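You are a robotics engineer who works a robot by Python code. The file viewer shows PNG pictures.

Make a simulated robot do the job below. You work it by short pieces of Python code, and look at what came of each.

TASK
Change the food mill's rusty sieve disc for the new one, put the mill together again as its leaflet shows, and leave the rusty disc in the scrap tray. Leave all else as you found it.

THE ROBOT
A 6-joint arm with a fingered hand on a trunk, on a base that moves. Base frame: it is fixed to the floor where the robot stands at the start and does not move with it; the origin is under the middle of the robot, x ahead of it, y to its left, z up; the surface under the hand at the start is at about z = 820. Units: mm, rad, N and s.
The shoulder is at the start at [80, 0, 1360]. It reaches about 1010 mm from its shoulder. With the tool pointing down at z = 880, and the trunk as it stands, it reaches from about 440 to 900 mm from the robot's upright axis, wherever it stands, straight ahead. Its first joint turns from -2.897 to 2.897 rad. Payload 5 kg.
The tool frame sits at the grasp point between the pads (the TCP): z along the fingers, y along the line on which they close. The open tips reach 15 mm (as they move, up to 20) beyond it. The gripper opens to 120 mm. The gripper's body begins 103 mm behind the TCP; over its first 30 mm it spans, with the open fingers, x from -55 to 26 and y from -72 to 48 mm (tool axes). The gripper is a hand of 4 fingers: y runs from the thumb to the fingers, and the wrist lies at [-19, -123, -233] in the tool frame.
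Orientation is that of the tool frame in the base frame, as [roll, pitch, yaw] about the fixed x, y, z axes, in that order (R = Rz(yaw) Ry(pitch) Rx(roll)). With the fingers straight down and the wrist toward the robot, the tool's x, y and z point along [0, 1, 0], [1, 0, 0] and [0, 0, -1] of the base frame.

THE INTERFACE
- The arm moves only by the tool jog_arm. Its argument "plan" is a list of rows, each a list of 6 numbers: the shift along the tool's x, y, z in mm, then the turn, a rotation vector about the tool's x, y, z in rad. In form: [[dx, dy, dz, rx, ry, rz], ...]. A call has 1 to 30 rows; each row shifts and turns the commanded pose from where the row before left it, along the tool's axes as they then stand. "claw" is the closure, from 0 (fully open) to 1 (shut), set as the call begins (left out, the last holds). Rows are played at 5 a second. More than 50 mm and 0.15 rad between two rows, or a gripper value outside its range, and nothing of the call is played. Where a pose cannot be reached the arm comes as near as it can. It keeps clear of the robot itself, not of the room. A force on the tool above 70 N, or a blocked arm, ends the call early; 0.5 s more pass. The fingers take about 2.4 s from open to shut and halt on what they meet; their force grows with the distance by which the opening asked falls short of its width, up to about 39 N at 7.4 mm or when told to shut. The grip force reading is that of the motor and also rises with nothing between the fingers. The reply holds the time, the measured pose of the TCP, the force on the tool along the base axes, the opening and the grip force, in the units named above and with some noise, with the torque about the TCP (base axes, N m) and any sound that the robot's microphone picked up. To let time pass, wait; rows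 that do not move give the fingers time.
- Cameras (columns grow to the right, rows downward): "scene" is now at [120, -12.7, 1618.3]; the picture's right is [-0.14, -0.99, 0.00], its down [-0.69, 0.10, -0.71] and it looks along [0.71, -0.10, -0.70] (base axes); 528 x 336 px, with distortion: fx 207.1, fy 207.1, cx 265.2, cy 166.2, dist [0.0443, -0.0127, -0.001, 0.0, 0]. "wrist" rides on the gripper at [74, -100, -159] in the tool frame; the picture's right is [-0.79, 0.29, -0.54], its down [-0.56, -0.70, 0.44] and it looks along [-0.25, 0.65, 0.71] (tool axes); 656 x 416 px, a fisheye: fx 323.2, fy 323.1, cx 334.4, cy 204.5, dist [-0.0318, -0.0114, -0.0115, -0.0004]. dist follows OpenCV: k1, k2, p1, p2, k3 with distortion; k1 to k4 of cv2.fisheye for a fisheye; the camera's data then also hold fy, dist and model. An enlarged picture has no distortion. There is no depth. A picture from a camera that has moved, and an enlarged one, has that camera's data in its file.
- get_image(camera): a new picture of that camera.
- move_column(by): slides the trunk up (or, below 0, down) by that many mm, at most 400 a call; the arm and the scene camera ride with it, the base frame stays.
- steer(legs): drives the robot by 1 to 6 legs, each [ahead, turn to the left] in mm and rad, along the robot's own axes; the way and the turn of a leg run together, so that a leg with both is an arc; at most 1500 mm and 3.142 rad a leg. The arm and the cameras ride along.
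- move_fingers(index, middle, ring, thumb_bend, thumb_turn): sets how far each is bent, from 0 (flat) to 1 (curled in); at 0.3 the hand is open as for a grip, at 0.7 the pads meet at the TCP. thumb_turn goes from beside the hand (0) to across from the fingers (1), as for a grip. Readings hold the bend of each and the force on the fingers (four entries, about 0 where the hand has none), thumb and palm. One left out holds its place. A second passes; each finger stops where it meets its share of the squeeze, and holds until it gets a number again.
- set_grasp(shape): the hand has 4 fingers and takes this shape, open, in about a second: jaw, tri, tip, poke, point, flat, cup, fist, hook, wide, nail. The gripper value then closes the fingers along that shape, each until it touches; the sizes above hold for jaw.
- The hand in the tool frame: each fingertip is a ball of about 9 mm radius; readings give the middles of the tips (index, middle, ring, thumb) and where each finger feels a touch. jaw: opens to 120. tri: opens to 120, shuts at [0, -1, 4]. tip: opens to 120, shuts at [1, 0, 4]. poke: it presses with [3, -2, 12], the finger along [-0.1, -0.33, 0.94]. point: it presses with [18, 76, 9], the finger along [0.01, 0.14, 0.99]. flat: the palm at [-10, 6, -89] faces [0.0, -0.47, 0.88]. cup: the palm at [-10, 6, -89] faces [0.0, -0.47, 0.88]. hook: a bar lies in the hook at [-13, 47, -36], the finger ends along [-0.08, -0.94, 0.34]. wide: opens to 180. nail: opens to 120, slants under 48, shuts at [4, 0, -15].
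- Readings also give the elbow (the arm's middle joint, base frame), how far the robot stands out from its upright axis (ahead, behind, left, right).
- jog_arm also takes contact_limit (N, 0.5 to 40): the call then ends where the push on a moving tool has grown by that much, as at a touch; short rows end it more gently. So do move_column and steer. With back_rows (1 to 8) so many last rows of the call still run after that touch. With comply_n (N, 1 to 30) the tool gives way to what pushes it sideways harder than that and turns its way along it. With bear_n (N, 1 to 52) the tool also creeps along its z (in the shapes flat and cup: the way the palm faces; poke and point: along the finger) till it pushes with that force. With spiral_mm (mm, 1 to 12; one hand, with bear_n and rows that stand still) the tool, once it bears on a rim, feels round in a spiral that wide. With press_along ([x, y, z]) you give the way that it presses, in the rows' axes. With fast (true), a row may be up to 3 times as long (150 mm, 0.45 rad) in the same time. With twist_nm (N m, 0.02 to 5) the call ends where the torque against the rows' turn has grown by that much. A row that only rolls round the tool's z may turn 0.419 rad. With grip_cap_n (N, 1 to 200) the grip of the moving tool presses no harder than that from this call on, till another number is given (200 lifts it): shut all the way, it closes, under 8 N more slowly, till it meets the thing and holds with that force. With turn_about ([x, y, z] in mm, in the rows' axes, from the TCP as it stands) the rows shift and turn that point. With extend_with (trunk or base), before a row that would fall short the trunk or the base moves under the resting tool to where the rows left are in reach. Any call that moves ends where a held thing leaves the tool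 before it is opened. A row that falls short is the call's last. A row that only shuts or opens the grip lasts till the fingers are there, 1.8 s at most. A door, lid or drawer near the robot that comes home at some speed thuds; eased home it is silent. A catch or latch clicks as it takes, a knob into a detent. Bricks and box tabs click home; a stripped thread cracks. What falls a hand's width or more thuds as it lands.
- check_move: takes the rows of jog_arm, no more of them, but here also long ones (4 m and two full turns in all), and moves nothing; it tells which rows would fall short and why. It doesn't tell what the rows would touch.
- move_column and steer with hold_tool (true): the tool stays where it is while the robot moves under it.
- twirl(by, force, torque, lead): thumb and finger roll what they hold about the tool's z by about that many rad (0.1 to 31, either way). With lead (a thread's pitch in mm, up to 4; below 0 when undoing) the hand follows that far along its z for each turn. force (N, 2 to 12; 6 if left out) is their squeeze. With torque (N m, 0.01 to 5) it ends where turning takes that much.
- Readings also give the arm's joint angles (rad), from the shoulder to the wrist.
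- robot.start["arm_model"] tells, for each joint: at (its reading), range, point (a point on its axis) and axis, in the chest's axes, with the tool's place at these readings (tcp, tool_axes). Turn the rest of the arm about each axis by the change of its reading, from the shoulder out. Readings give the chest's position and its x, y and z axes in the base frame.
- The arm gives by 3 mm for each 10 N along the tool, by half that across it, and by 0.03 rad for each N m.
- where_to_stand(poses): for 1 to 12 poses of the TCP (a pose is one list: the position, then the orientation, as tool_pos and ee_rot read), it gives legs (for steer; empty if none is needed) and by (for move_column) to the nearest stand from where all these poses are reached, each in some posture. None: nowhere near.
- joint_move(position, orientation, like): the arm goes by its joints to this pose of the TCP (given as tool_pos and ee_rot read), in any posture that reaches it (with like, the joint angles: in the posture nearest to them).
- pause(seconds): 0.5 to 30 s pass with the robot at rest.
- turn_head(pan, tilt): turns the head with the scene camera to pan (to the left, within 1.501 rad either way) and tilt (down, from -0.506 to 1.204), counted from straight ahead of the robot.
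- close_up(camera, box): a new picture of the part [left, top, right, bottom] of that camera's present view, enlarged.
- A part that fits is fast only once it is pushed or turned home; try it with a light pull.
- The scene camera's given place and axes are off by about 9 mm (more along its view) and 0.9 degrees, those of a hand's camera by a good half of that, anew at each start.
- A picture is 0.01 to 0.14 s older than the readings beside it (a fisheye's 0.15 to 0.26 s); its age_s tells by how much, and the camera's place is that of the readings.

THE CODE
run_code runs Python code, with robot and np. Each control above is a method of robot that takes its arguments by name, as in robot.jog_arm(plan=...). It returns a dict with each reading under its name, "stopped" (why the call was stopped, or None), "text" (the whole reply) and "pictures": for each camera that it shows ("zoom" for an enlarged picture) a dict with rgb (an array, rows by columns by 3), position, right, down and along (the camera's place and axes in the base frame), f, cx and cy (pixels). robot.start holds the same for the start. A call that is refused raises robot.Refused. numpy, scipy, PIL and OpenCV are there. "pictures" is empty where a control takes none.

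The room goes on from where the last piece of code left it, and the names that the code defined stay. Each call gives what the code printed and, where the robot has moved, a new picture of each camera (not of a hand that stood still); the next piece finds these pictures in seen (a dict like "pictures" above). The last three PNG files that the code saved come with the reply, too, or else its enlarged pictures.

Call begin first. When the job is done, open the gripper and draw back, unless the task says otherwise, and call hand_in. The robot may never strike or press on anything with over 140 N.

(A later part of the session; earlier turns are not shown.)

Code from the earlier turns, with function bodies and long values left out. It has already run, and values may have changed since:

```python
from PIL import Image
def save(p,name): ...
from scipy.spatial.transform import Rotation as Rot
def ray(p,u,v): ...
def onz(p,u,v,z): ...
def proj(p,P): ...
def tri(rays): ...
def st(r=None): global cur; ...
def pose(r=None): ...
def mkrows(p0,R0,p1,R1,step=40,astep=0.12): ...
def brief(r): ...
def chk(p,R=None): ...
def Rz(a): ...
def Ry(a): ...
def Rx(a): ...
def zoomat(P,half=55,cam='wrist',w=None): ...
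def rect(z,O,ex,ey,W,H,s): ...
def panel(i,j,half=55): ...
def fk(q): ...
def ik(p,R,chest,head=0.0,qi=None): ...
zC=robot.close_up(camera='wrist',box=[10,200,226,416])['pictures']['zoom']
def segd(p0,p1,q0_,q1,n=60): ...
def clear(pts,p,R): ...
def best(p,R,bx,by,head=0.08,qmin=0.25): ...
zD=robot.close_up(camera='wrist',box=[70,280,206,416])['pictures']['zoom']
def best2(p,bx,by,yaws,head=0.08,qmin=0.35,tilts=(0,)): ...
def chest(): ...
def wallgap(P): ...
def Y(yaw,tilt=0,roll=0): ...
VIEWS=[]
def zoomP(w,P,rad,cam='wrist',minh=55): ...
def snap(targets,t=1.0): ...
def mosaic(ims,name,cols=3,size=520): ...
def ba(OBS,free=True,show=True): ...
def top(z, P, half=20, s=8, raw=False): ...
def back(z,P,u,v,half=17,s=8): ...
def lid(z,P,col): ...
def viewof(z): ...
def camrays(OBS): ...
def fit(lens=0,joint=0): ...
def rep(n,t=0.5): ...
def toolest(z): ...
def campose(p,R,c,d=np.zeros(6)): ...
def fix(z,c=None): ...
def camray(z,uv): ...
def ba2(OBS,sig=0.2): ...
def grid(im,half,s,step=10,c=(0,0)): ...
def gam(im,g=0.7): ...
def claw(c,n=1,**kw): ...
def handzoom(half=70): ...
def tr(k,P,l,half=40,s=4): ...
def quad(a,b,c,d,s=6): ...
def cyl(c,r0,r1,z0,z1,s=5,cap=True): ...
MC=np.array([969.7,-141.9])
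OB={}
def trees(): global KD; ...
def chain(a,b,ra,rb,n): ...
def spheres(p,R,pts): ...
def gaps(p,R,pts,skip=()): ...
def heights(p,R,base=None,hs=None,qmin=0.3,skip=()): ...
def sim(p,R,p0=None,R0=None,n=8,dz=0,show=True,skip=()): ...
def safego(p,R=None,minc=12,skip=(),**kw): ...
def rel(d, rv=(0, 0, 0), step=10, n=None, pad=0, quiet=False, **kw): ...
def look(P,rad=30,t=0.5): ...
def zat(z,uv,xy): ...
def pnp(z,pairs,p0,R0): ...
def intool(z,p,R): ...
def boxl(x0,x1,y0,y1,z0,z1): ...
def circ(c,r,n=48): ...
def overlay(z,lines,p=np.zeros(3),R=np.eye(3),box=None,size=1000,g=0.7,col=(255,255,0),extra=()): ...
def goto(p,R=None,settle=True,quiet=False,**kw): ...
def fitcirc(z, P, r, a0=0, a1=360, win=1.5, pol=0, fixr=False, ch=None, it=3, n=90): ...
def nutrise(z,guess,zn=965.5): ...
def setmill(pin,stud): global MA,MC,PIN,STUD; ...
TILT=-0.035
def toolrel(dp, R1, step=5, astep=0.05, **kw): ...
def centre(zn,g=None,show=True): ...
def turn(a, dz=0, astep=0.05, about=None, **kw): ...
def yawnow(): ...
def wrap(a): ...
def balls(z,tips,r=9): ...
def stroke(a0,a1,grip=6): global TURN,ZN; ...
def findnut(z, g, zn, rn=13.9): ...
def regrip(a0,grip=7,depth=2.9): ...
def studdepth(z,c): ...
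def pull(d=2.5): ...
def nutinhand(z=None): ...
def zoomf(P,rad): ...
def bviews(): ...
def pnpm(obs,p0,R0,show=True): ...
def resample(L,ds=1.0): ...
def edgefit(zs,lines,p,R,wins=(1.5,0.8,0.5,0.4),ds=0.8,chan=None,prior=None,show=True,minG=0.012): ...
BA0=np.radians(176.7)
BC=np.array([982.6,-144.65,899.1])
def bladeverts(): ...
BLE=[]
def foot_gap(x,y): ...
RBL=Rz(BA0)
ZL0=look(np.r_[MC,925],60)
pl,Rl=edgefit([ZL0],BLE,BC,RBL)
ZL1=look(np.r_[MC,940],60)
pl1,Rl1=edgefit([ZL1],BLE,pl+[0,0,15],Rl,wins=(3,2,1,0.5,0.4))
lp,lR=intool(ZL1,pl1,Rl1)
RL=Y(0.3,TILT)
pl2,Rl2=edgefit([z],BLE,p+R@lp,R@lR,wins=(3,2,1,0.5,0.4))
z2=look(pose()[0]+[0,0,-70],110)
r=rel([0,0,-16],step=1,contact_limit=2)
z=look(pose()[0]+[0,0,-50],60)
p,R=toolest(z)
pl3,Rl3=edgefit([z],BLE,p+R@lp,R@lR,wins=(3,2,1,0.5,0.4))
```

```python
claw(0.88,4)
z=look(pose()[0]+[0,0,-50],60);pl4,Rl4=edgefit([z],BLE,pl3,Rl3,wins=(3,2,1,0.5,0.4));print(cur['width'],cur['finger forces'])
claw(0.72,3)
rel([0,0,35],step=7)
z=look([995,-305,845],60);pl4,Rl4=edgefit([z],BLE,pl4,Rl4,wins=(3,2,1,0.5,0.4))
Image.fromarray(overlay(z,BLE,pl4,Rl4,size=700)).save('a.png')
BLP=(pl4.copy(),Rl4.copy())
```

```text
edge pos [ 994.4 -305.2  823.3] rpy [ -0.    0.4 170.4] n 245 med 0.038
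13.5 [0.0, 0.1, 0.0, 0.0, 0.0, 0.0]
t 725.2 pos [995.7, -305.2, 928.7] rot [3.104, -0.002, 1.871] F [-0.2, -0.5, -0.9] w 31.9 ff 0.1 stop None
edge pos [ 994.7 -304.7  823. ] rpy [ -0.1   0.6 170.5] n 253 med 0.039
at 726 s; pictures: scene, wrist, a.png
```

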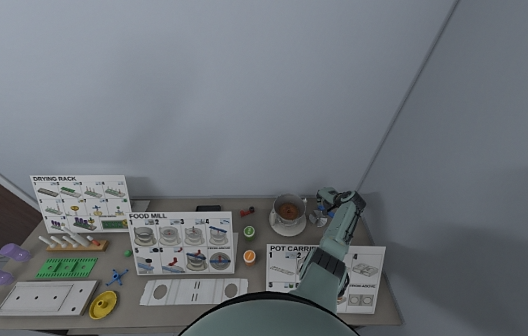

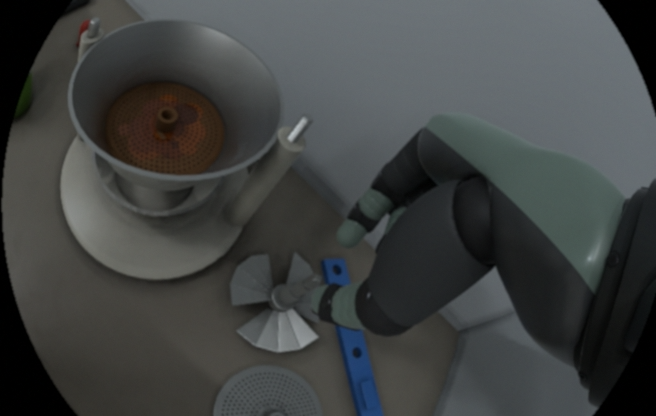

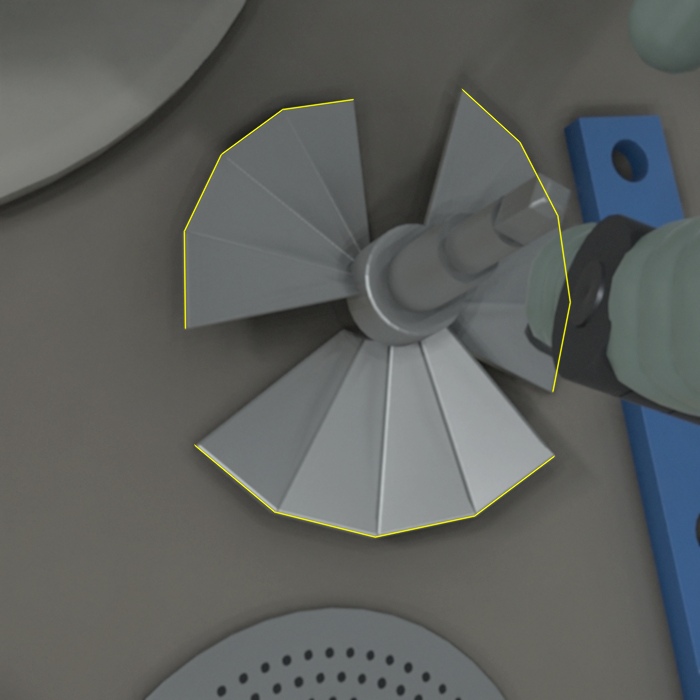

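```python
OB['pblade']=np.vstack([cyl([995,-305],47,47,820,840),cyl([995,-305],11,5,840,900)]);trees()
safego([995,-305,1040],step=25,skip=('pblade',))
for y_ in(-1.3,0.3,0.6,0.8,0.95):
    print(y_,end=' ');sim(np.r_[MC,910],Y(y_,-0.02),np.r_[MC,1000],Y(y_,-0.02),n=6)
DT=dict(disc=(np.r_[MC,898],58),hub=(np.r_[MC,903],20))
nd=len(VIEWS)
for p_,R_ in[([965,-180,1020],Y(-0.7)),([985,-160,1000],Y(0.8,-0.02))]:
    safego(p_,R_);snap(DT,0.5)
mosaic([grid(gam(top(V['hub'],np.r_[MC,908.5],15,16),.6),15,16,5) for V in VIEWS[nd:]]+[gam(V['disc']['rgb'],.6) for V in VIEWS[nd:]],'a.png',2,560)
for V in VIEWS[nd:]:
    print([np.round(fitcirc(V['disc'],np.r_[MC,zz],50,0,360,3,ch=[1,0,-1],pol=-1)[0],1).tolist() for zz in(895,897)],fitcirc(V['disc'],np.r_[MC,896],50,0,360,3,ch=[1,0,-1],pol=-1)[1:],fitcirc(V['hub'],np.r_[MC,908.5],4.5,0,360,2,pol=1))
```

```text
t 727.6 pos [995.0, -305.0, 1041.5] rot [3.104, -0.002, 1.871] F [0.2, -0.2, -0.2] w 31.9 ff 0.1 stop None
-1.3 gaps {'hand': (17, 'mill'), 'wrist': (85, 'mill'), 'fore': (57, 'pc'), 'up': (135, 'pc')} ikerr 0.0 q [ 0.    0.51  0.    0.94 -0.67 -1.35  1.49]
0.3 gaps {'hand': (20, 'mill'), 'wrist': (101, 'mill'), 'fore': (32, 'pc'), 'up': (165, 'pc')} ikerr 0.0 q [ 0.34  0.36  0.    1.18  0.41 -0.99 -0.69]
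0.6 gaps {'hand': (20, 'mill'), 'wrist': (101, 'mill'), 'fore': (43, 'pc'), 'up': (151, 'pc')} ikerr 0.0 q [ 0.38  0.45  0.    1.03  0.58 -1.11 -1.07]
0.8 gaps {'hand': (20, 'mill'), 'wrist': (101, 'mill'), 'fore': (56, 'pc'), 'up': (145, 'pc')} ikerr 0.0 q [ 0.4   0.53  0.    0.89  0.65 -1.19 -1.3 ]
0.95 gaps {'hand': (20, 'mill'), 'wrist': (96, 'mill'), 'fore': (70, 'pc'), 'up': (145, 'pc')} ikerr 0.0 q [ 0.41  0.61  0.    0.76  0.68 -1.24 -1.47]
t 730.2 pos [965.2, -179.7, 1019.5] rot [3.138, 0.006, 0.873] F [-0.7, -0.2, -0.3] w 31.9 ff 0.1 stop None
t 734.3 pos [985.5, -159.5, 998.9] rot [3.116, -0.001, 2.366] F [-0.6, -0.5, 0.4] w 31.9 ff 0.1 stop None
[[982.2, -145.2, 895.0], [981.9, -144.5, 897.0]] (np.float64(49.8432944310099), np.float64(0.042555481659068306)) (array([ 981.909, -144.752,  908.5  ]), np.float64(5.142856671361358), np.float64(0.021599854447043487))
[[983.5, -143.5, 895.0], [982.5, -143.8, 897.0]] (np.float64(49.86916130662206), np.float64(0.10070479394524057)) (array([ 982.64 , -143.692,  908.5  ]), np.float64(5.126434220694631), np.float64(0.040810224274483))
at 735 s; pictures: scene, wrist, a.png
```

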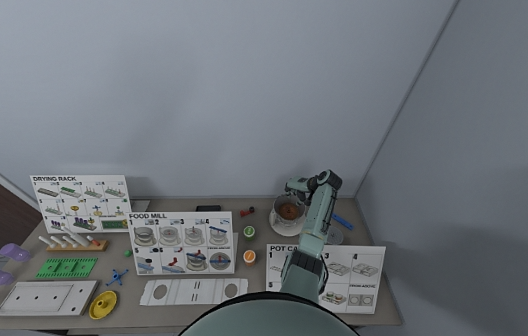

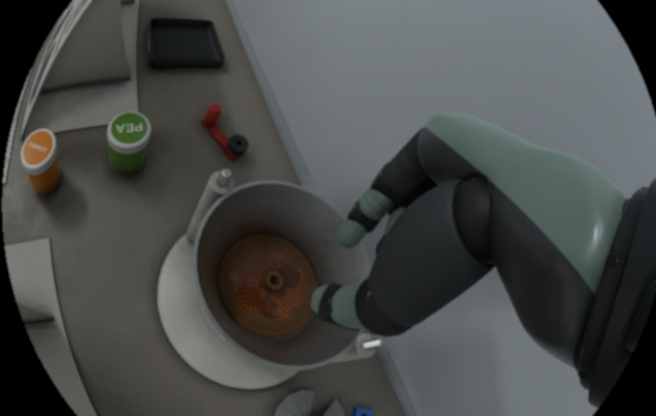

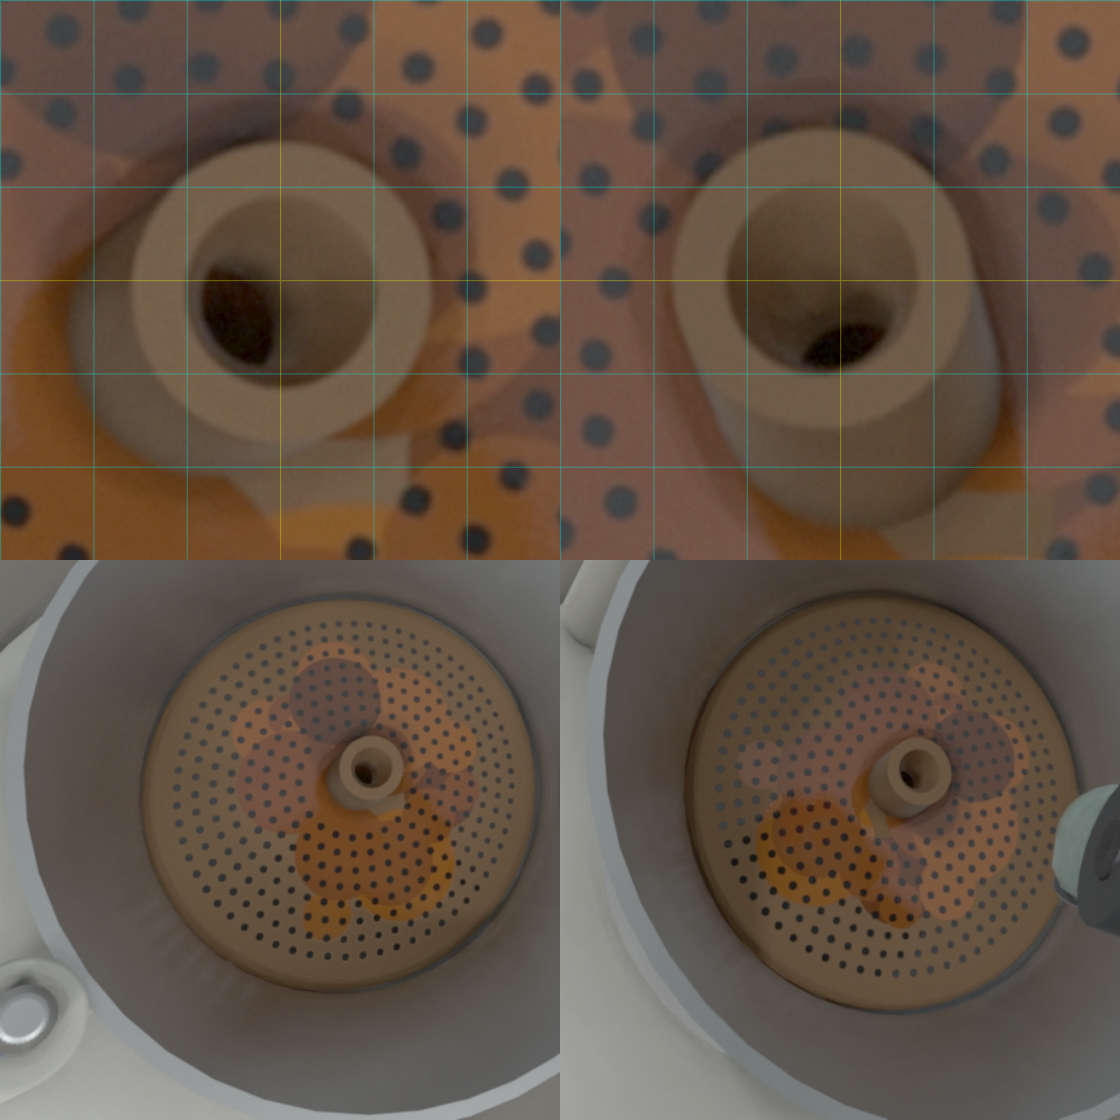

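```python
RH=Y(0.85,-0.02);claw(0.76,2)
PCH=np.array([0.9,-0.5,4.1])
safego(np.r_[MC,935]-RH@PCH*[1,1,0],RH,step=12)
def hubloc(zt,g,show=True):
    z=look([g[0],g[1],zt-4],20);c,r_,e=fitcirc(z,[g[0],g[1],zt],5.13,0,360,2.5,pol=1,it=4);c2,r2,e2=fitcirc(z,c,8,0,360,0.8)
    p,R=toolest(z);pp=p+R@PCH
    if show: print('hub',c.round(1),round(r_,2),round(e,2),c2.round(1),round(r2,2),round(e2,2),'pinch',pp.round(1))
    return z,c,pp
z,c,pp=hubloc(908.5,MC)
rel([c[0]-pp[0],c[1]-pp[1],-14],step=4,contact_limit=2.5)
z,c,pp=hubloc(908.5,MC)
rel([c[0]-pp[0],c[1]-pp[1],0],n=1)
r=rel([0,0,-14],step=1,contact_limit=2.5)
z,c,pp=hubloc(908.5,MC);print(cur['mean force'],cur['finger forces'],cur.get('touch'),cur['fingertips'])
save(z,'a.png')
```

```text
t 737.9 pos [984.7, -145.6, 935.1] rot [3.119, -0.004, 2.422] F [-0.5, 0.5, 0.0] w 28.9 ff 0.0 stop None
hub [ 982.5 -144.5  908.5] 5.1 0.04 [ 982.5 -144.5  908.5] 7.96 0.04 pinch [ 982.9 -145.4  930.5]
t 739.6 pos [983.1, -144.7, 921.7] rot [3.121, -0.004, 2.422] F [0.5, -0.6, -0.4] w 28.9 ff 0.0 stop None
hub [ 982.4 -143.3  908.5] 5.14 0.03 [ 982.4 -143.3  908.5] 7.99 0.03 pinch [ 982.6 -144.7  917. ]
t 740.7 pos [983.5, -143.0, 920.2] rot [3.121, -0.004, 2.422] F [0.1, 0.9, 0.4] w 28.9 ff 0.1 stop None
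t 743.5 pos [982.5, -143.8, 912.9] rot [3.121, -0.004, 2.422] F [0.4, -0.5, 0.0] w 29.1 ff 0.0 stop stopped in row 12: the force on the tool changed by as much as was asked; the commanded pose now lies on the row's line, as far along as the tool got
hub [ 982.6 -143.1  908.5] 5.17 0.04 [ 982.6 -143.1  908.5] 8.04 0.03 pinch [ 982.1 -142.8  909.4]
[-0.01, 0.49, 1.55] [0.0, 0.1, 0.0, 0.0, 1.9, 0.0] [None, None, None, [5.3, -27.5, 15.9]] [[1.2, 22.5, 5.7], [-11.4, -5.0, -55.0], [-33.2, -7.9, -65.6], [0.2, -24.0, 4.0]]
at 744 s; pictures: scene, wrist, a.png
```

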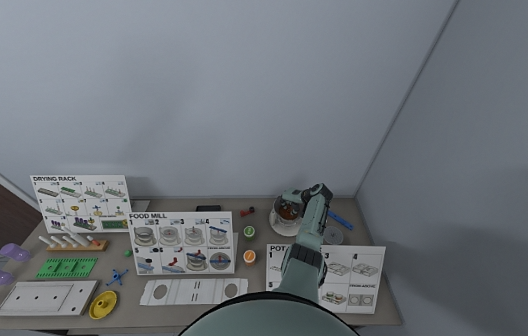

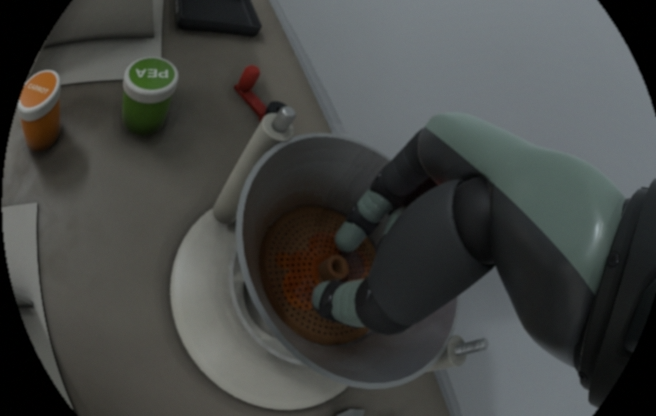

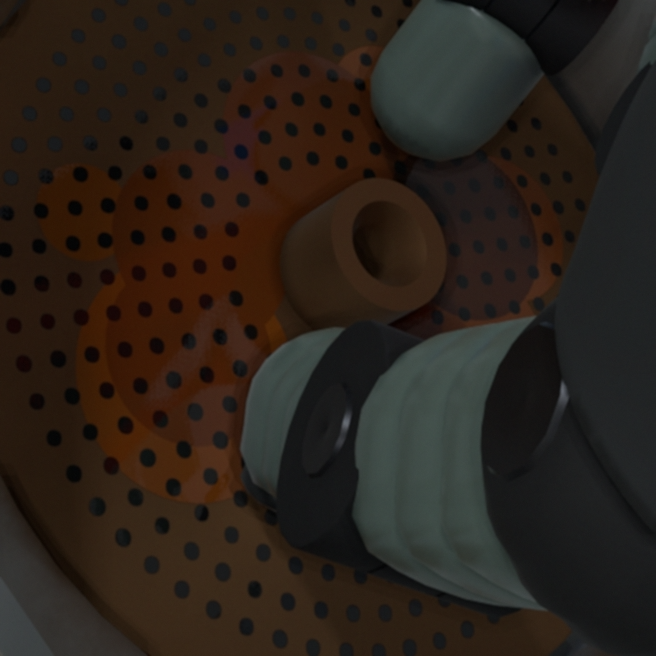

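```python
r=claw(1.0,6,grip_cap_n=8);brief(r);print(r['fingertips'],r['finger forces'],r.get('touch'),r.get('mean force'))
z0=look(np.r_[MC,900],58)
r=rel([0,0,5],step=1,pad=3,contact_limit=5);print(r['fingertips'],r['finger forces'],r.get('touch'),r.get('mean force'))
z1=look(np.r_[MC,900],58)
mosaic([gam(i['rgb'],.55) for i in(z0,z1)],'a.png',2,656)
```

```text
t 746.5 pos [983.2, -144.0, 913.7] rot [3.123, -0.005, 2.423] F [-0.8, -0.2, 1.0] w 13.9 ff 7.8 stop None
[[2.3, 14.4, 4.9], [-10.7, -2.7, -68.6], [-33.8, -5.9, -76.7], [0.9, -16.5, 2.9]] [6.5, 0.1, 0.0, 0.0, 7.1, 0.0] [[1.4, 7.2, 4.0], None, None, [2.1, -9.2, 3.7]] [0.12, -0.06, 0.8]
t 748.7 pos [983.3, -142.3, 916.1] rot [3.121, -0.006, 2.423] F [0.6, 0.3, -1.1] w 13.9 ff 8.9 stop None
[[2.3, 14.4, 4.9], [-10.7, -2.7, -68.6], [-33.1, -5.7, -76.5], [0.9, -16.5, 2.9]] [6.3, 0.0, 0.0, 0.0, 6.4, 0.0] [[1.1, 6.7, 4.0], None, None, [1.4, -8.8, 3.0]] [-0.12, 0.46, -0.99]
at 749 s; pictures: scene, wrist, a.png
```

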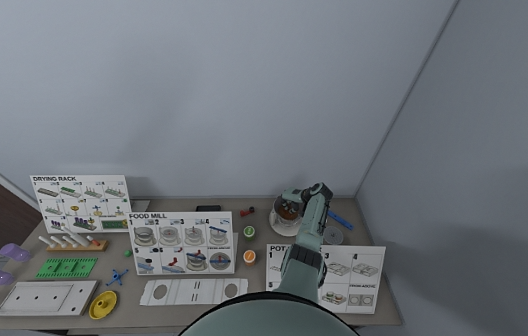

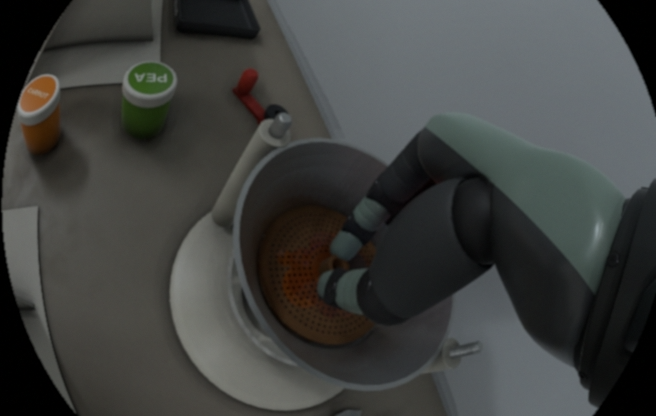

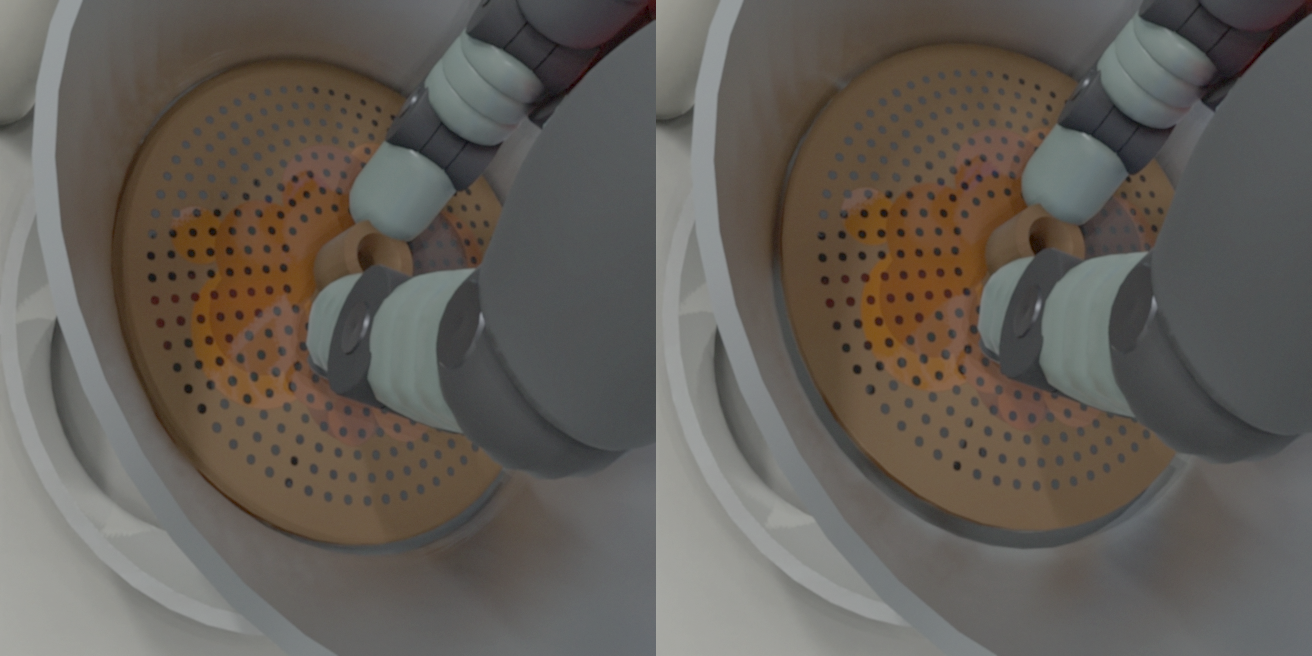

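```python
def arc(c,r,a0,a1,n=40):
    a=np.radians(np.linspace(a0,a1,n));return np.stack([c[0]+r*np.cos(a),c[1]+r*np.sin(a),np.full(n,c[2])],1)
def holes(z,p,R,pol=-1):
    # dark dots of the sieve: their places on the disc's plane
    pass
def discpose(z,guess=None,show=True):
    p,R=toolest(z)
    if guess is None: guess=(np.array([1,-0.5,16.]),None)
    c=p+R@guess[0];Rd=Rz(np.arctan2(R[1,0],R[0,0])) if guess[1] is None else R@guess[1]   # disc x = tool x, disc y = toward the thumb
    L=[arc((0,0,0),50,-65,120),arc((0,0,11.7),5.13,-150,10),arc((0,0,11.7),8,-40,20)]
    pd,Rd=edgefit([z],L,c,Rd,wins=(3,2,1,0.6,0.4),show=False,minG=0.006,prior=lambda P,Rn:np.array([3*Rot.from_matrix(Rn@Rd.T).as_rotvec()[2]*50]))
    t=intool(z,pd,Rd)
    if show: print('disc',pd.round(1),'normal',Rd[:,2].round(3),'in tool',t[0].round(1),t[1][:,2].round(3))
    return pd,Rd,t,L
rel([0,0,6],step=2)
z=look(pose()[0]+[0,0,-14],58);pd,Rd,t,L=discpose(z)
for i in range(2):
    st(robot.jog_arm(plan=[[3,0,0,0,0,0],[-6,0,0,0,0,0],[3,0,0,0,0,0],[0,0,-5,0,0,0],[0,0,5,0,0,0]]))
st(robot.pause(seconds=5))
z2=look(pose()[0]+[0,0,-14],58);pd2,Rd2,t2,L=discpose(z2,t);print(cur['fingertips'],cur.get('touch'),cur['mean force'])
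Image.fromarray(np.hstack([overlay(z,L,pd,Rd,size=700,g=.55),overlay(z2,L,pd2,Rd2,size=700,g=.55)])).save('a.png')
for bx,by,hd in((300,60,0.08),(300,120,0.08),(320,60,0.08),(300,0,0.3),(320,-40,0.4)):
    for y_ in(1.0,1.3,1.57,1.8): print(bx,by,hd,y_,heights([980,275,838],Y(y_),base=(bx,by,hd),hs=list(range(1560,1350,-10)),qmin=0.4)[:1])
```

```text
t 750.1 pos [983.3, -143.2, 923.3] rot [3.121, -0.004, 2.423] F [-0.6, 0.0, -0.2] w 13.9 ff 7.6 stop None
disc [ 982.5 -143.7  908.3] normal [-0.025  0.031  0.999] in tool [ 0.5 -0.8 14.7] [ 0.045  0.027 -0.999]
disc [ 981.9 -142.9  908.9] normal [-0.063  0.021  0.998] in tool [ 1.2 -0.6 14.4] [ 0.067 -0.006 -0.998]
[[2.3, 14.4, 4.9], [-10.7, -2.7, -68.6], [-33.1, -5.7, -76.5], [0.8, -16.3, 3.1]] [[1.6, 7.8, 5.0], None, None, [2.2, -7.8, 4.2]] [0.08, -0.16, -0.74]
300 60 0.08 1.0 [(1560, 0.51, {'hand': (14, 'fm'), 'wrist': (45, 'fm'), 'fore': (-9, 'fm'), 'up': (193, 'pc')})]
300 60 0.08 1.3 [(1520, 0.5, {'hand': (19, 'fm'), 'wrist': (80, 'fm'), 'fore': (2, 'fm'), 'up': (171, 'pc')})]
300 60 0.08 1.57 [(1480, 0.4, {'hand': (53, 'wall'), 'wrist': (62, 'wall'), 'fore': (14, 'fm'), 'up': (155, 'fm')})]
300 60 0.08 1.8 [(1430, 0.44, {'hand': (43, 'wall'), 'wrist': (34, 'wall'), 'fore': (9, 'fm'), 'up': (124, 'fm')})]
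300 120 0.08 1.0 [(1560, 0.6, {'hand': (14, 'fm'), 'wrist': (45, 'fm'), 'fore': (-12, 'fm'), 'up': (211, 'pc')})]
300 120 0.08 1.3 [(1530, 0.46, {'hand': (19, 'fm'), 'wrist': (80, 'fm'), 'fore': (5, 'fm'), 'up': (184, 'fm')})]
300 120 0.08 1.57 [(1480, 0.5, {'hand': (53, 'wall'), 'wrist': (62, 'wall'), 'fore': (7, 'fm'), 'up': (151, 'fm')})]
300 120 0.08 1.8 [(1440, 0.45, {'hand': (43, 'wall'), 'wrist': (34, 'wall'), 'fore': (11, 'fm'), 'up': (126, 'fm')})]
320 60 0.08 1.0 [(1560, 0.71, {'hand': (14, 'fm'), 'wrist': (45, 'fm'), 'fore': (-16, 'fm'), 'up': (178, 'pc')})]
320 60 0.08 1.3 [(1550, 0.43, {'hand': (19, 'fm'), 'wrist': (80, 'fm'), 'fore': (11, 'fm'), 'up': (186, 'pc')})]
320 60 0.08 1.57 [(1500, 0.51, {'hand': (53, 'wall'), 'wrist': (62, 'wall'), 'fore': (11, 'fm'), 'up': (152, 'fm')})]
320 60 0.08 1.8 [(1460, 0.48, {'hand': (43, 'wall'), 'wrist': (34, 'wall'), 'fore': (13, 'fm'), 'up': (126, 'fm')})]
300 0 0.3 1.0 [(1550, 0.46, {'hand': (14, 'fm'), 'wrist': (45, 'fm'), 'fore': (-8, 'fm'), 'up': (179, 'pc')})]
300 0 0.3 1.3 [(1510, 0.44, {'hand': (19, 'fm'), 'wrist': (80, 'fm'), 'fore': (3, 'fm'), 'up': (158, 'pc')})]
300 0 0.3 1.57 [(1460, 0.45, {'hand': (53, 'wall'), 'wrist': (62, 'wall'), 'fore': (7, 'fm'), 'up': (137, 'pc')})]
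300 0 0.3 1.8 [(1410, 0.44, {'hand': (43, 'wall'), 'wrist': (34, 'wall'), 'fore': (4, 'fm'), 'up': (119, 'fm')})]
320 -40 0.4 1.0 [(1560, 0.45, {'hand': (14, 'fm'), 'wrist': (45, 'fm'), 'fore': (-5, 'fm'), 'up': (172, 'pc')})]
320 -40 0.4 1.3 [(1520, 0.47, {'hand': (19, 'fm'), 'wrist': (80, 'fm'), 'fore': (4, 'fm'), 'up': (147, 'pc')})]
320 -40 0.4 1.57 [(1470, 0.5, {'hand': (53, 'wall'), 'wrist': (62, 'wall'), 'fore': (5, 'fm'), 'up': (121, 'pc')})]
320 -40 0.4 1.8 [(1430, 0.41, {'hand': (43, 'wall'), 'wrist': (34, 'wall'), 'fore': (13, 'fm'), 'up': (120, 'pc')})]
at 759 s; pictures: scene, wrist, a.png
```

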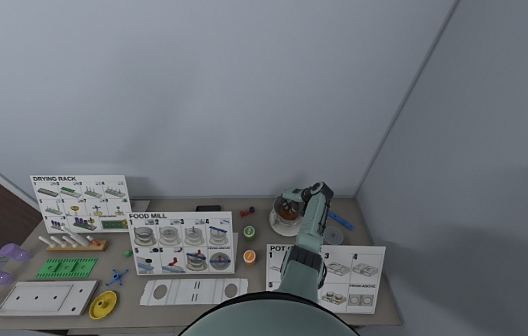

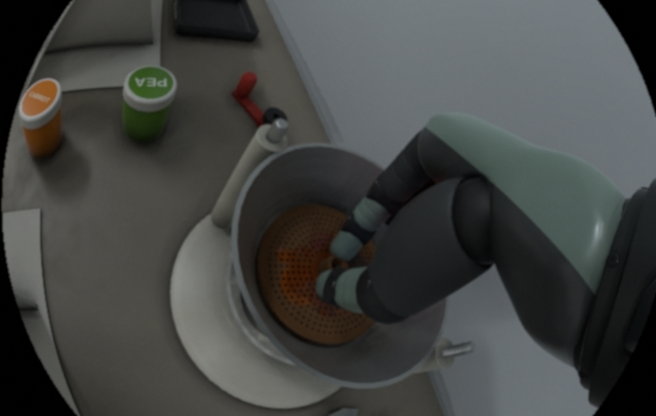

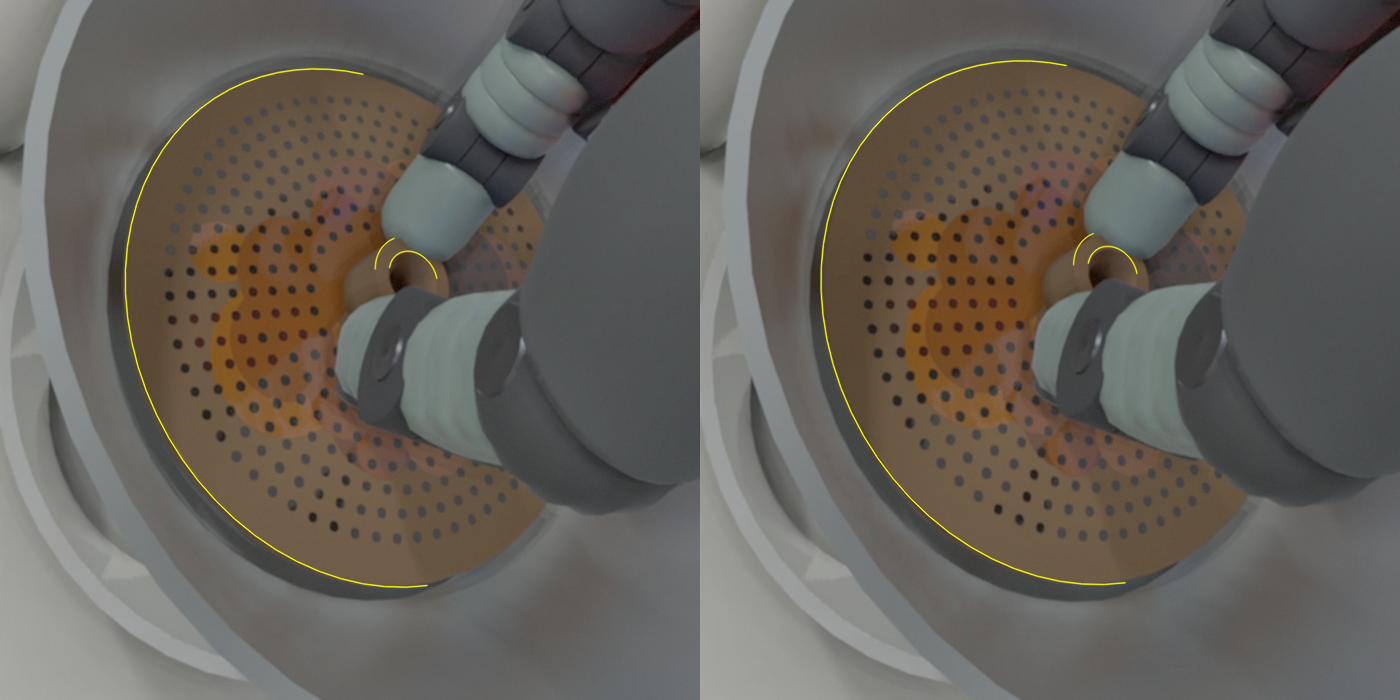

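```python
DISC_T=t2
Vt=[V for V in VIEWS if abs(V['p'][1]-50)<5 and V['p'][2]<880]
print([v['p'] for v in Vt])
ws=[VIEWS[5]['w'],Vt[1]['w'],Vt[2]['w']]
mosaic([grid(gam(top(w,[980,275,zz],90,3),.5),90,3,10) for zz in(840,) for w in ws],'a.png',3,540)
def score(x,P):
    bx,by,h,yaw,tl,ro=x;R=Y(yaw,tl,ro)
    q,e,pts=ik(P,R,np.array([bx,by,h]),0.08,qi=[0,0.8,0,0.5,0.5,-1,-1.2])
    g=gaps(P,R,pts);return min(v[0] for v in g.values()),e,q,g
res=[]
for bx in(300,330,360):
  for by in(-60,20,100):
    for yaw in(1.45,1.6,1.75):
      for tl,ro in((-0.02,0),(0.08,0),(-0.02,0.1),(-0.02,-0.1)):
        R=Y(yaw,tl,ro);P=np.array([985,272,842.]);wr=P+R@np.array([-19,-123,-233.]);sh=np.array([bx+80,by+6])
        d=np.linalg.norm(wr[:2]-sh)
        if d>735: continue
        h=min(1560,wr[2]+np.sqrt(747**2-d**2))
        m,e,q,g=score([bx,by,h,yaw,tl,ro],P)
        if e<1: res.append((m,bx,by,round(h),yaw,tl,ro,round(q[3],2),g))
res.sort(key=lambda t:-t[0])
for bx in(300,330,360):
    for r_ in [r for r in res if r[1]==bx][:4]+[r for r in res if r[1]==bx and r[5]<0 and r[6]==0][:2]: print(r_)
```

```text
[array([1021. ,   50.8,  861.5]), array([1021.1,   50.3,  836. ]), array([1020.9,   50.3,  835.9]), array([1020.2,   51.6,  875.7]), array([1020.3,   50. ,  875.7]), array([1020.3,   50. ,  875.7]), array([1021. ,   52.2,  844.6]), array([1021. ,   52.2,  844.1]), array([1019.8,   52. ,  875.1])]
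(28, 300, 100, 1485, 1.6, 0.08, 0, np.float64(0.4), {'hand': (49, 'wall'), 'wrist': (53, 'wall'), 'fore': (28, 'fm'), 'up': (157, 'fm')})
(28, 300, 100, 1460, 1.75, 0.08, 0, np.float64(0.4), {'hand': (44, 'wall'), 'wrist': (37, 'wall'), 'fore': (28, 'fm'), 'up': (141, 'fm')})
(27, 300, 100, 1509, 1.45, 0.08, 0, np.float64(0.4), {'hand': (44, 'wall'), 'wrist': (64, 'wall'), 'fore': (27, 'fm'), 'up': (172, 'fm')})
(24, 300, 20, 1464, 1.6, 0.08, 0, np.float64(0.4), {'hand': (49, 'wall'), 'wrist': (53, 'wall'), 'fore': (24, 'fm'), 'up': (150, 'fm')})
(18, 300, 100, 1476, 1.6, -0.02, 0, np.float64(0.4), {'hand': (49, 'wall'), 'wrist': (54, 'wall'), 'fore': (18, 'fm'), 'up': (150, 'fm')})
(17, 300, 100, 1444, 1.75, -0.02, 0, np.float64(0.4), {'hand': (42, 'wall'), 'wrist': (35, 'wall'), 'fore': (17, 'fm'), 'up': (131, 'fm')})
(38, 330, 100, 1529, 1.6, 0.08, 0, np.float64(0.4), {'hand': (49, 'wall'), 'wrist': (53, 'wall'), 'fore': (38, 'fm'), 'up': (165, 'fm')})
(37, 330, 100, 1507, 1.75, 0.08, 0, np.float64(0.4), {'hand': (44, 'wall'), 'wrist': (37, 'wall'), 'fore': (40, 'fm'), 'up': (151, 'fm')})
(36, 330, 20, 1486, 1.75, 0.08, 0, np.float64(0.4), {'hand': (44, 'wall'), 'wrist': (37, 'wall'), 'fore': (36, 'fm'), 'up': (144, 'fm')})
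(35, 330, 20, 1510, 1.6, 0.08, 0, np.float64(0.4), {'hand': (49, 'wall'), 'wrist': (53, 'wall'), 'fore': (35, 'fm'), 'up': (159, 'fm')})
(30, 330, 100, 1492, 1.75, -0.02, 0, np.float64(0.4), {'hand': (42, 'wall'), 'wrist': (35, 'wall'), 'fore': (30, 'fm'), 'up': (140, 'fm')})
(28, 330, 100, 1519, 1.6, -0.02, 0, np.float64(0.4), {'hand': (49, 'wall'), 'wrist': (54, 'wall'), 'fore': (28, 'fm'), 'up': (157, 'fm')})
(44, 360, 20, 1549, 1.6, 0.08, 0, np.float64(0.4), {'hand': (49, 'wall'), 'wrist': (53, 'wall'), 'fore': (44, 'fm'), 'up': (167, 'fm')})
(39, 360, 100, 1560, 1.6, 0.08, 0, np.float64(0.49), {'hand': (49, 'wall'), 'wrist': (53, 'wall'), 'fore': (39, 'fm'), 'up': (166, 'fm')})
(38, 360, -60, 1516, 1.6, 0.08, 0, np.float64(0.4), {'hand': (49, 'wall'), 'wrist': (53, 'wall'), 'fore': (38, 'fm'), 'up': (147, 'pc')})
(38, 360, 100, 1556, 1.6, -0.02, 0, np.float64(0.4), {'hand': (49, 'wall'), 'wrist': (54, 'wall'), 'fore': (38, 'fm'), 'up': (165, 'fm')})
(38, 360, 100, 1556, 1.6, -0.02, 0, np.float64(0.4), {'hand': (49, 'wall'), 'wrist': (54, 'wall'), 'fore': (38, 'fm'), 'up': (165, 'fm')})
(35, 360, 20, 1543, 1.6, -0.02, 0, np.float64(0.4), {'hand': (49, 'wall'), 'wrist': (54, 'wall'), 'fore': (35, 'fm'), 'up': (161, 'fm')})
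at 759 s; pictures: a.png
```

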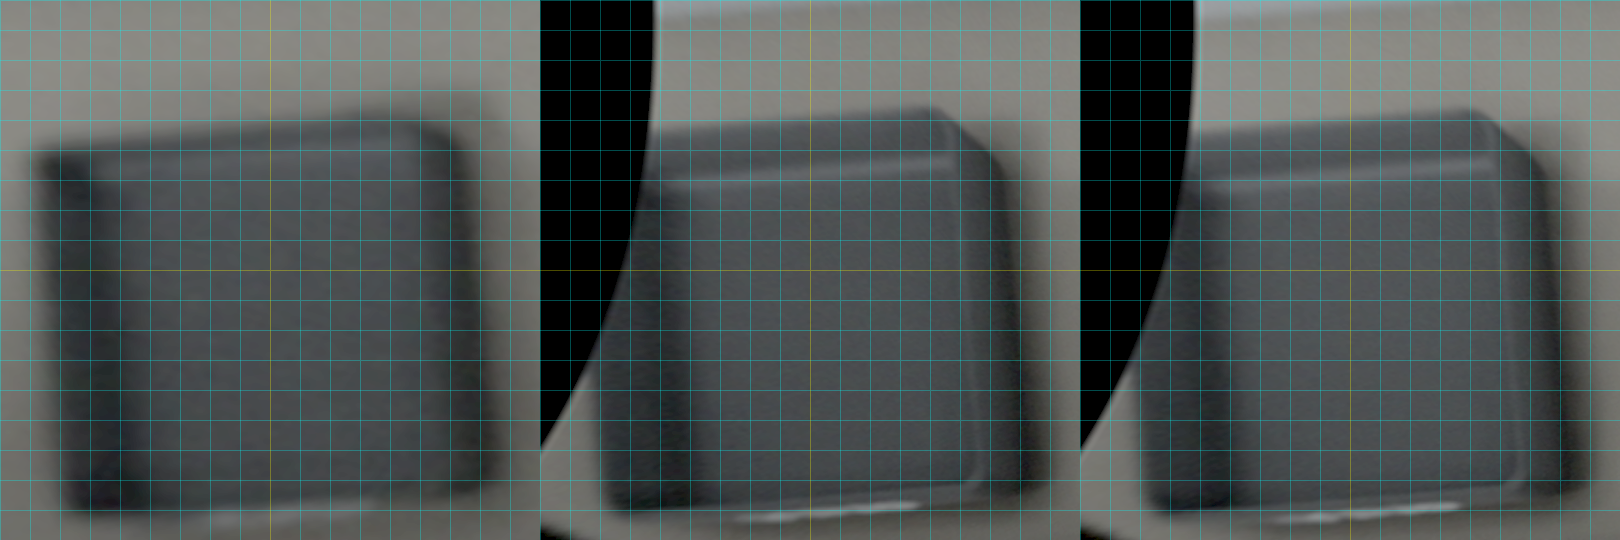

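```python
print(tri([ray(zC,178,442),ray(zD,518,133)]),tri([ray(zC,213,520),ray(zD,557,172)]),tri([ray(zC,107,527),ray(zD,497,165)]),tri([ray(zC,135,608),ray(zD,535,200)]))
TRAY=np.array([963,286.])
OB['tray']=np.vstack([quad(np.r_[TRAY+Rz(0.08)[:2,:2]@a,820],np.r_[TRAY+Rz(0.08)[:2,:2]@b,820],np.r_[TRAY+Rz(0.08)[:2,:2]@b,840],np.r_[TRAY+Rz(0.08)[:2,:2]@a,840]) for a,b in(([-63,-63],[63,-63]),([63,-63],[63,63]),([63,63],[-63,63]),([-63,63],[-63,-63]))]);trees()
for bx,by in((345,60),(355,60),(365,60),(355,100)):
    for y_,tl in((1.6,0.0),(1.7,0.0),(1.7,0.04),(1.8,0.04)): print(bx,by,y_,tl,heights([968,281,840],Y(y_,tl),base=(bx,by,0.08),hs=list(range(1560,1450,-5)),qmin=0.38,skip=('tray',))[:1])
safego([983,-144,1010],step=10)
z=look(pose()[0]+[0,0,-14],58);pd,Rd,t,L=discpose(z,DISC_T)
z2=look(np.r_[MC,895],65)
mosaic([gam(i['rgb'],.55) for i in(z,z2)],'a.png',2,600)
```

```text
(array([276.854, -86.475,  64.637]), [13.507974248256312, 13.507974248256305]) (array([ 181.961, -231.945,   24.35 ]), [11.855428029371987, 11.85542802937206]) (array([206.241, -77.019, 113.016]), [3.7834656244977585, 3.7834656244977154]) (array([ 141.699, -198.222,  123.796]), [5.685306583923651, 5.685306583923563])
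345 60 1.6 0.0 [(1550, 0.43, {'hand': (44, 'fm'), 'wrist': (70, 'wall'), 'fore': (26, 'fm'), 'up': (171, 'fm')})]
345 60 1.7 0.0 [(1535, 0.43, {'hand': (56, 'fm'), 'wrist': (58, 'wall'), 'fore': (29, 'fm'), 'up': (160, 'fm')})]
345 60 1.7 0.04 [(1540, 0.42, {'hand': (55, 'fm'), 'wrist': (58, 'wall'), 'fore': (33, 'fm'), 'up': (165, 'fm')})]
345 60 1.8 0.04 [(1525, 0.42, {'hand': (56, 'wall'), 'wrist': (47, 'wall'), 'fore': (35, 'fm'), 'up': (155, 'fm')})]
355 60 1.6 0.0 [(1560, 0.46, {'hand': (44, 'fm'), 'wrist': (70, 'wall'), 'fore': (26, 'fm'), 'up': (171, 'fm')})]
355 60 1.7 0.0 [(1550, 0.38, {'hand': (56, 'fm'), 'wrist': (58, 'wall'), 'fore': (36, 'fm'), 'up': (166, 'fm')})]
355 60 1.7 0.04 [(1550, 0.45, {'hand': (55, 'fm'), 'wrist': (58, 'wall'), 'fore': (33, 'fm'), 'up': (165, 'fm')})]
355 60 1.8 0.04 [(1540, 0.39, {'hand': (56, 'wall'), 'wrist': (47, 'wall'), 'fore': (42, 'fm'), 'up': (161, 'fm')})]
365 60 1.6 0.0 [(1560, 0.59, {'hand': (44, 'fm'), 'wrist': (70, 'wall'), 'fore': (18, 'fm'), 'up': (165, 'fm')})]
365 60 1.7 0.0 [(1560, 0.41, {'hand': (56, 'fm'), 'wrist': (58, 'wall'), 'fore': (36, 'fm'), 'up': (167, 'fm')})]
365 60 1.7 0.04 [(1560, 0.48, {'hand': (55, 'fm'), 'wrist': (58, 'wall'), 'fore': (34, 'fm'), 'up': (166, 'fm')})]
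365 60 1.8 0.04 [(1550, 0.42, {'hand': (56, 'wall'), 'wrist': (47, 'wall'), 'fore': (41, 'fm'), 'up': (160, 'fm')})]
355 100 1.6 0.0 [(1560, 0.53, {'hand': (44, 'fm'), 'wrist': (70, 'wall'), 'fore': (22, 'fm'), 'up': (169, 'fm')})]
355 100 1.7 0.0 [(1555, 0.41, {'hand': (56, 'fm'), 'wrist': (58, 'wall'), 'fore': (35, 'fm'), 'up': (167, 'fm')})]
355 100 1.7 0.04 [(1560, 0.41, {'hand': (55, 'fm'), 'wrist': (58, 'wall'), 'fore': (39, 'fm'), 'up': (171, 'fm')})]
355 100 1.8 0.04 [(1545, 0.43, {'hand': (56, 'wall'), 'wrist': (47, 'wall'), 'fore': (39, 'fm'), 'up': (160, 'fm')})]
t 761.5 pos [982.6, -144.8, 1010.9] rot [3.121, -0.006, 2.424] F [-0.2, 0.3, 0.0] w 13.3 ff 7.5 stop None
disc [ 981.9 -143.7  993.3] normal [-0.023 -0.008  1.   ] in tool [ 0.8 -0.2 17. ] [ 0.017 -0.001 -1.   ]
at 762 s; pictures: scene, wrist, a.png
```

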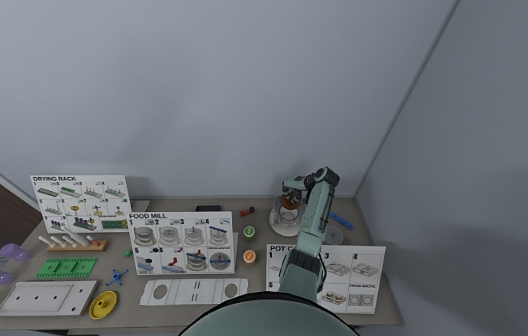

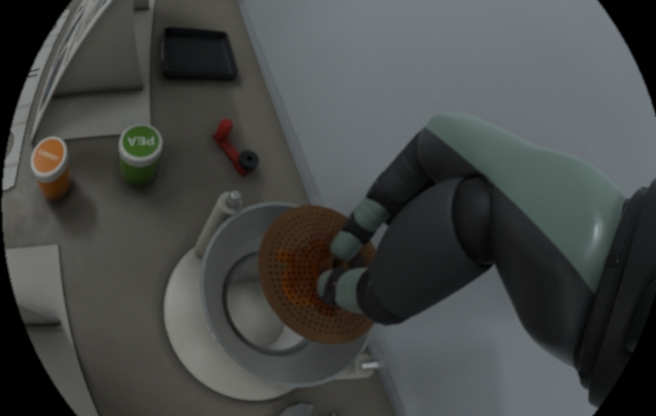

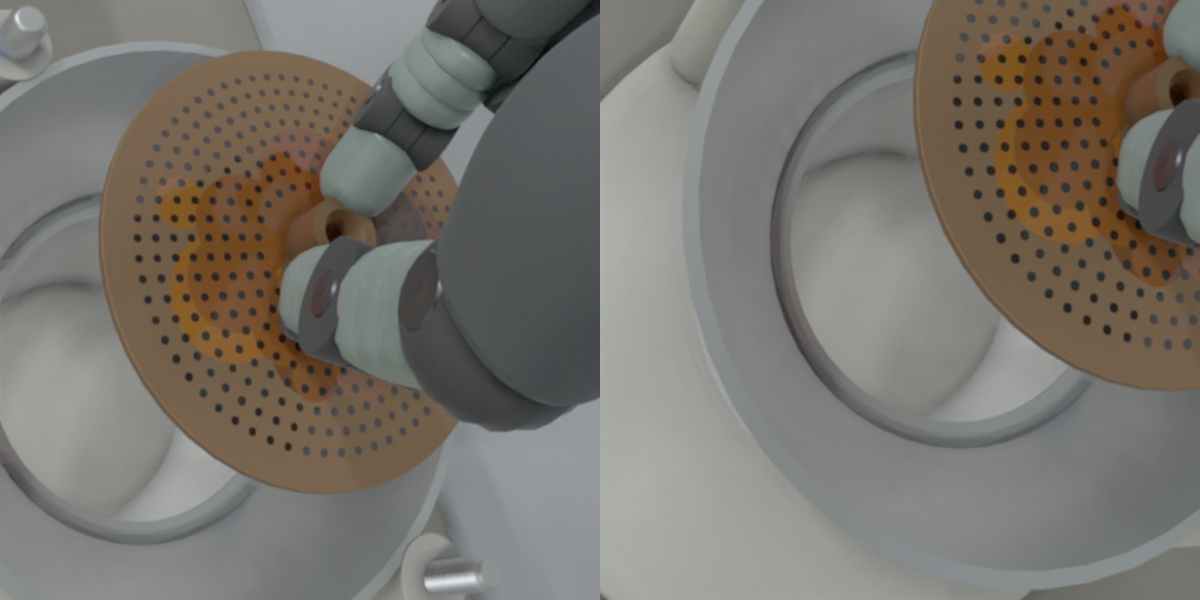

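```python
safego([985,-20,1090],step=15)
p,R=pose()
for b in((286,-72,0.07),(286,-72,0.6),(286,-72,1.09),(320,-6,1.09),(355,60,1.09),(355,60,0.5),(355,60,0.08)):
    print(b,heights(p,R,base=b,hs=[1559]))
c,hd=chest();d=np.array([355,60])-c[:2];a=np.arctan2(d[1],d[0])
r=st(robot.steer(legs=[[0,float(a-hd)],[float(np.linalg.norm(d)),0],[0,float(0.08-a)]],hold_tool=True));brief(r)
r=st(robot.pause(seconds=1));print(r['text'])
```

```text
t 765.5 pos [985.2, -19.8, 1087.9] rot [3.121, -0.001, 2.422] F [-0.6, -0.1, 0.0] w 13.6 ff 7.4 stop None
(286, -72, 0.07) [(1559, 1.49, {'hand': (63, 'wall'), 'wrist': (136, 'wall'), 'fore': (121, 'pc'), 'up': (140, 'pc')})]
(286, -72, 0.6) [(1559, 1.41, {'hand': (63, 'wall'), 'wrist': (136, 'wall'), 'fore': (128, 'pc'), 'up': (147, 'pc')})]
(286, -72, 1.09) [(1559, 1.25, {'hand': (63, 'wall'), 'wrist': (136, 'wall'), 'fore': (145, 'pc'), 'up': (165, 'pc')})]
(320, -6, 1.09) [(1559, 1.32, {'hand': (63, 'wall'), 'wrist': (136, 'wall'), 'fore': (134, 'pc'), 'up': (150, 'pc')})]
(355, 60, 1.09) [(1559, 1.35, {'hand': (63, 'wall'), 'wrist': (136, 'wall'), 'fore': (131, 'pc'), 'up': (146, 'pc')})]
(355, 60, 0.5) [(1559, 1.54, {'hand': (63, 'wall'), 'wrist': (136, 'wall'), 'fore': (109, 'pc'), 'up': (122, 'pc')})]
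(355, 60, 0.08) [(1559, 1.62, {'hand': (63, 'wall'), 'wrist': (136, 'wall'), 'fore': (100, 'pc'), 'up': (111, 'pc')})]
t 786.0 pos [984.0, -17.6, 1088.7] rot [3.121, 0.001, 2.422] F [-0.5, -0.3, -1.0] w 11.6 ff 7.7 stop None
clock: 787.0
tool_pos: [984.1, -17.5, 1088.7]
ee_rot: [3.122, 0.0, 2.424]
force: [0.1, 0.2, -0.3]
mean force: [0.03, -0.06, -0.98]
moment: [0.01, -0.03, -0.02]
width: 11.6
finger_force: 7.5
shape: tip
bend: [0.66, 1.0, 1.0, 0.66, 1.0]
finger forces: [6.2, 0.0, 0.0, 0.0, 5.7, 0.0]
fingertips: [[3.2, 13.2, 4.6], [-10.7, -2.7, -68.6], [-33.1, -5.7, -76.5], [1.2, -16.0, 3.0]]
touch: [[2.9, 6.7, 5.0], -, -, [1.7, -8.1, 6.6]]
joint angles: [0.457, 0.403, 0.0, 1.635, 0.63, -1.742, -1.025]
elbow: [619.6, -8.0, 1203.7]
trunk travel left (down, up): [-838.0, 2.0]
robot x, y, heading: [359.4, 60.2, 0.079]
stands out: [688.0, 296.0, 338.0, 338.0]
chest position: [356.3, 59.1, 1558.5]
chest axes: [[0.997, 0.0778, -0.0001], [-0.0778, 0.997, 0.0001], [0.0001, -0.0001, 1.0]]
head pan, tilt: [0.0, 0.799]
at 787 s; pictures: scene, wrist
```

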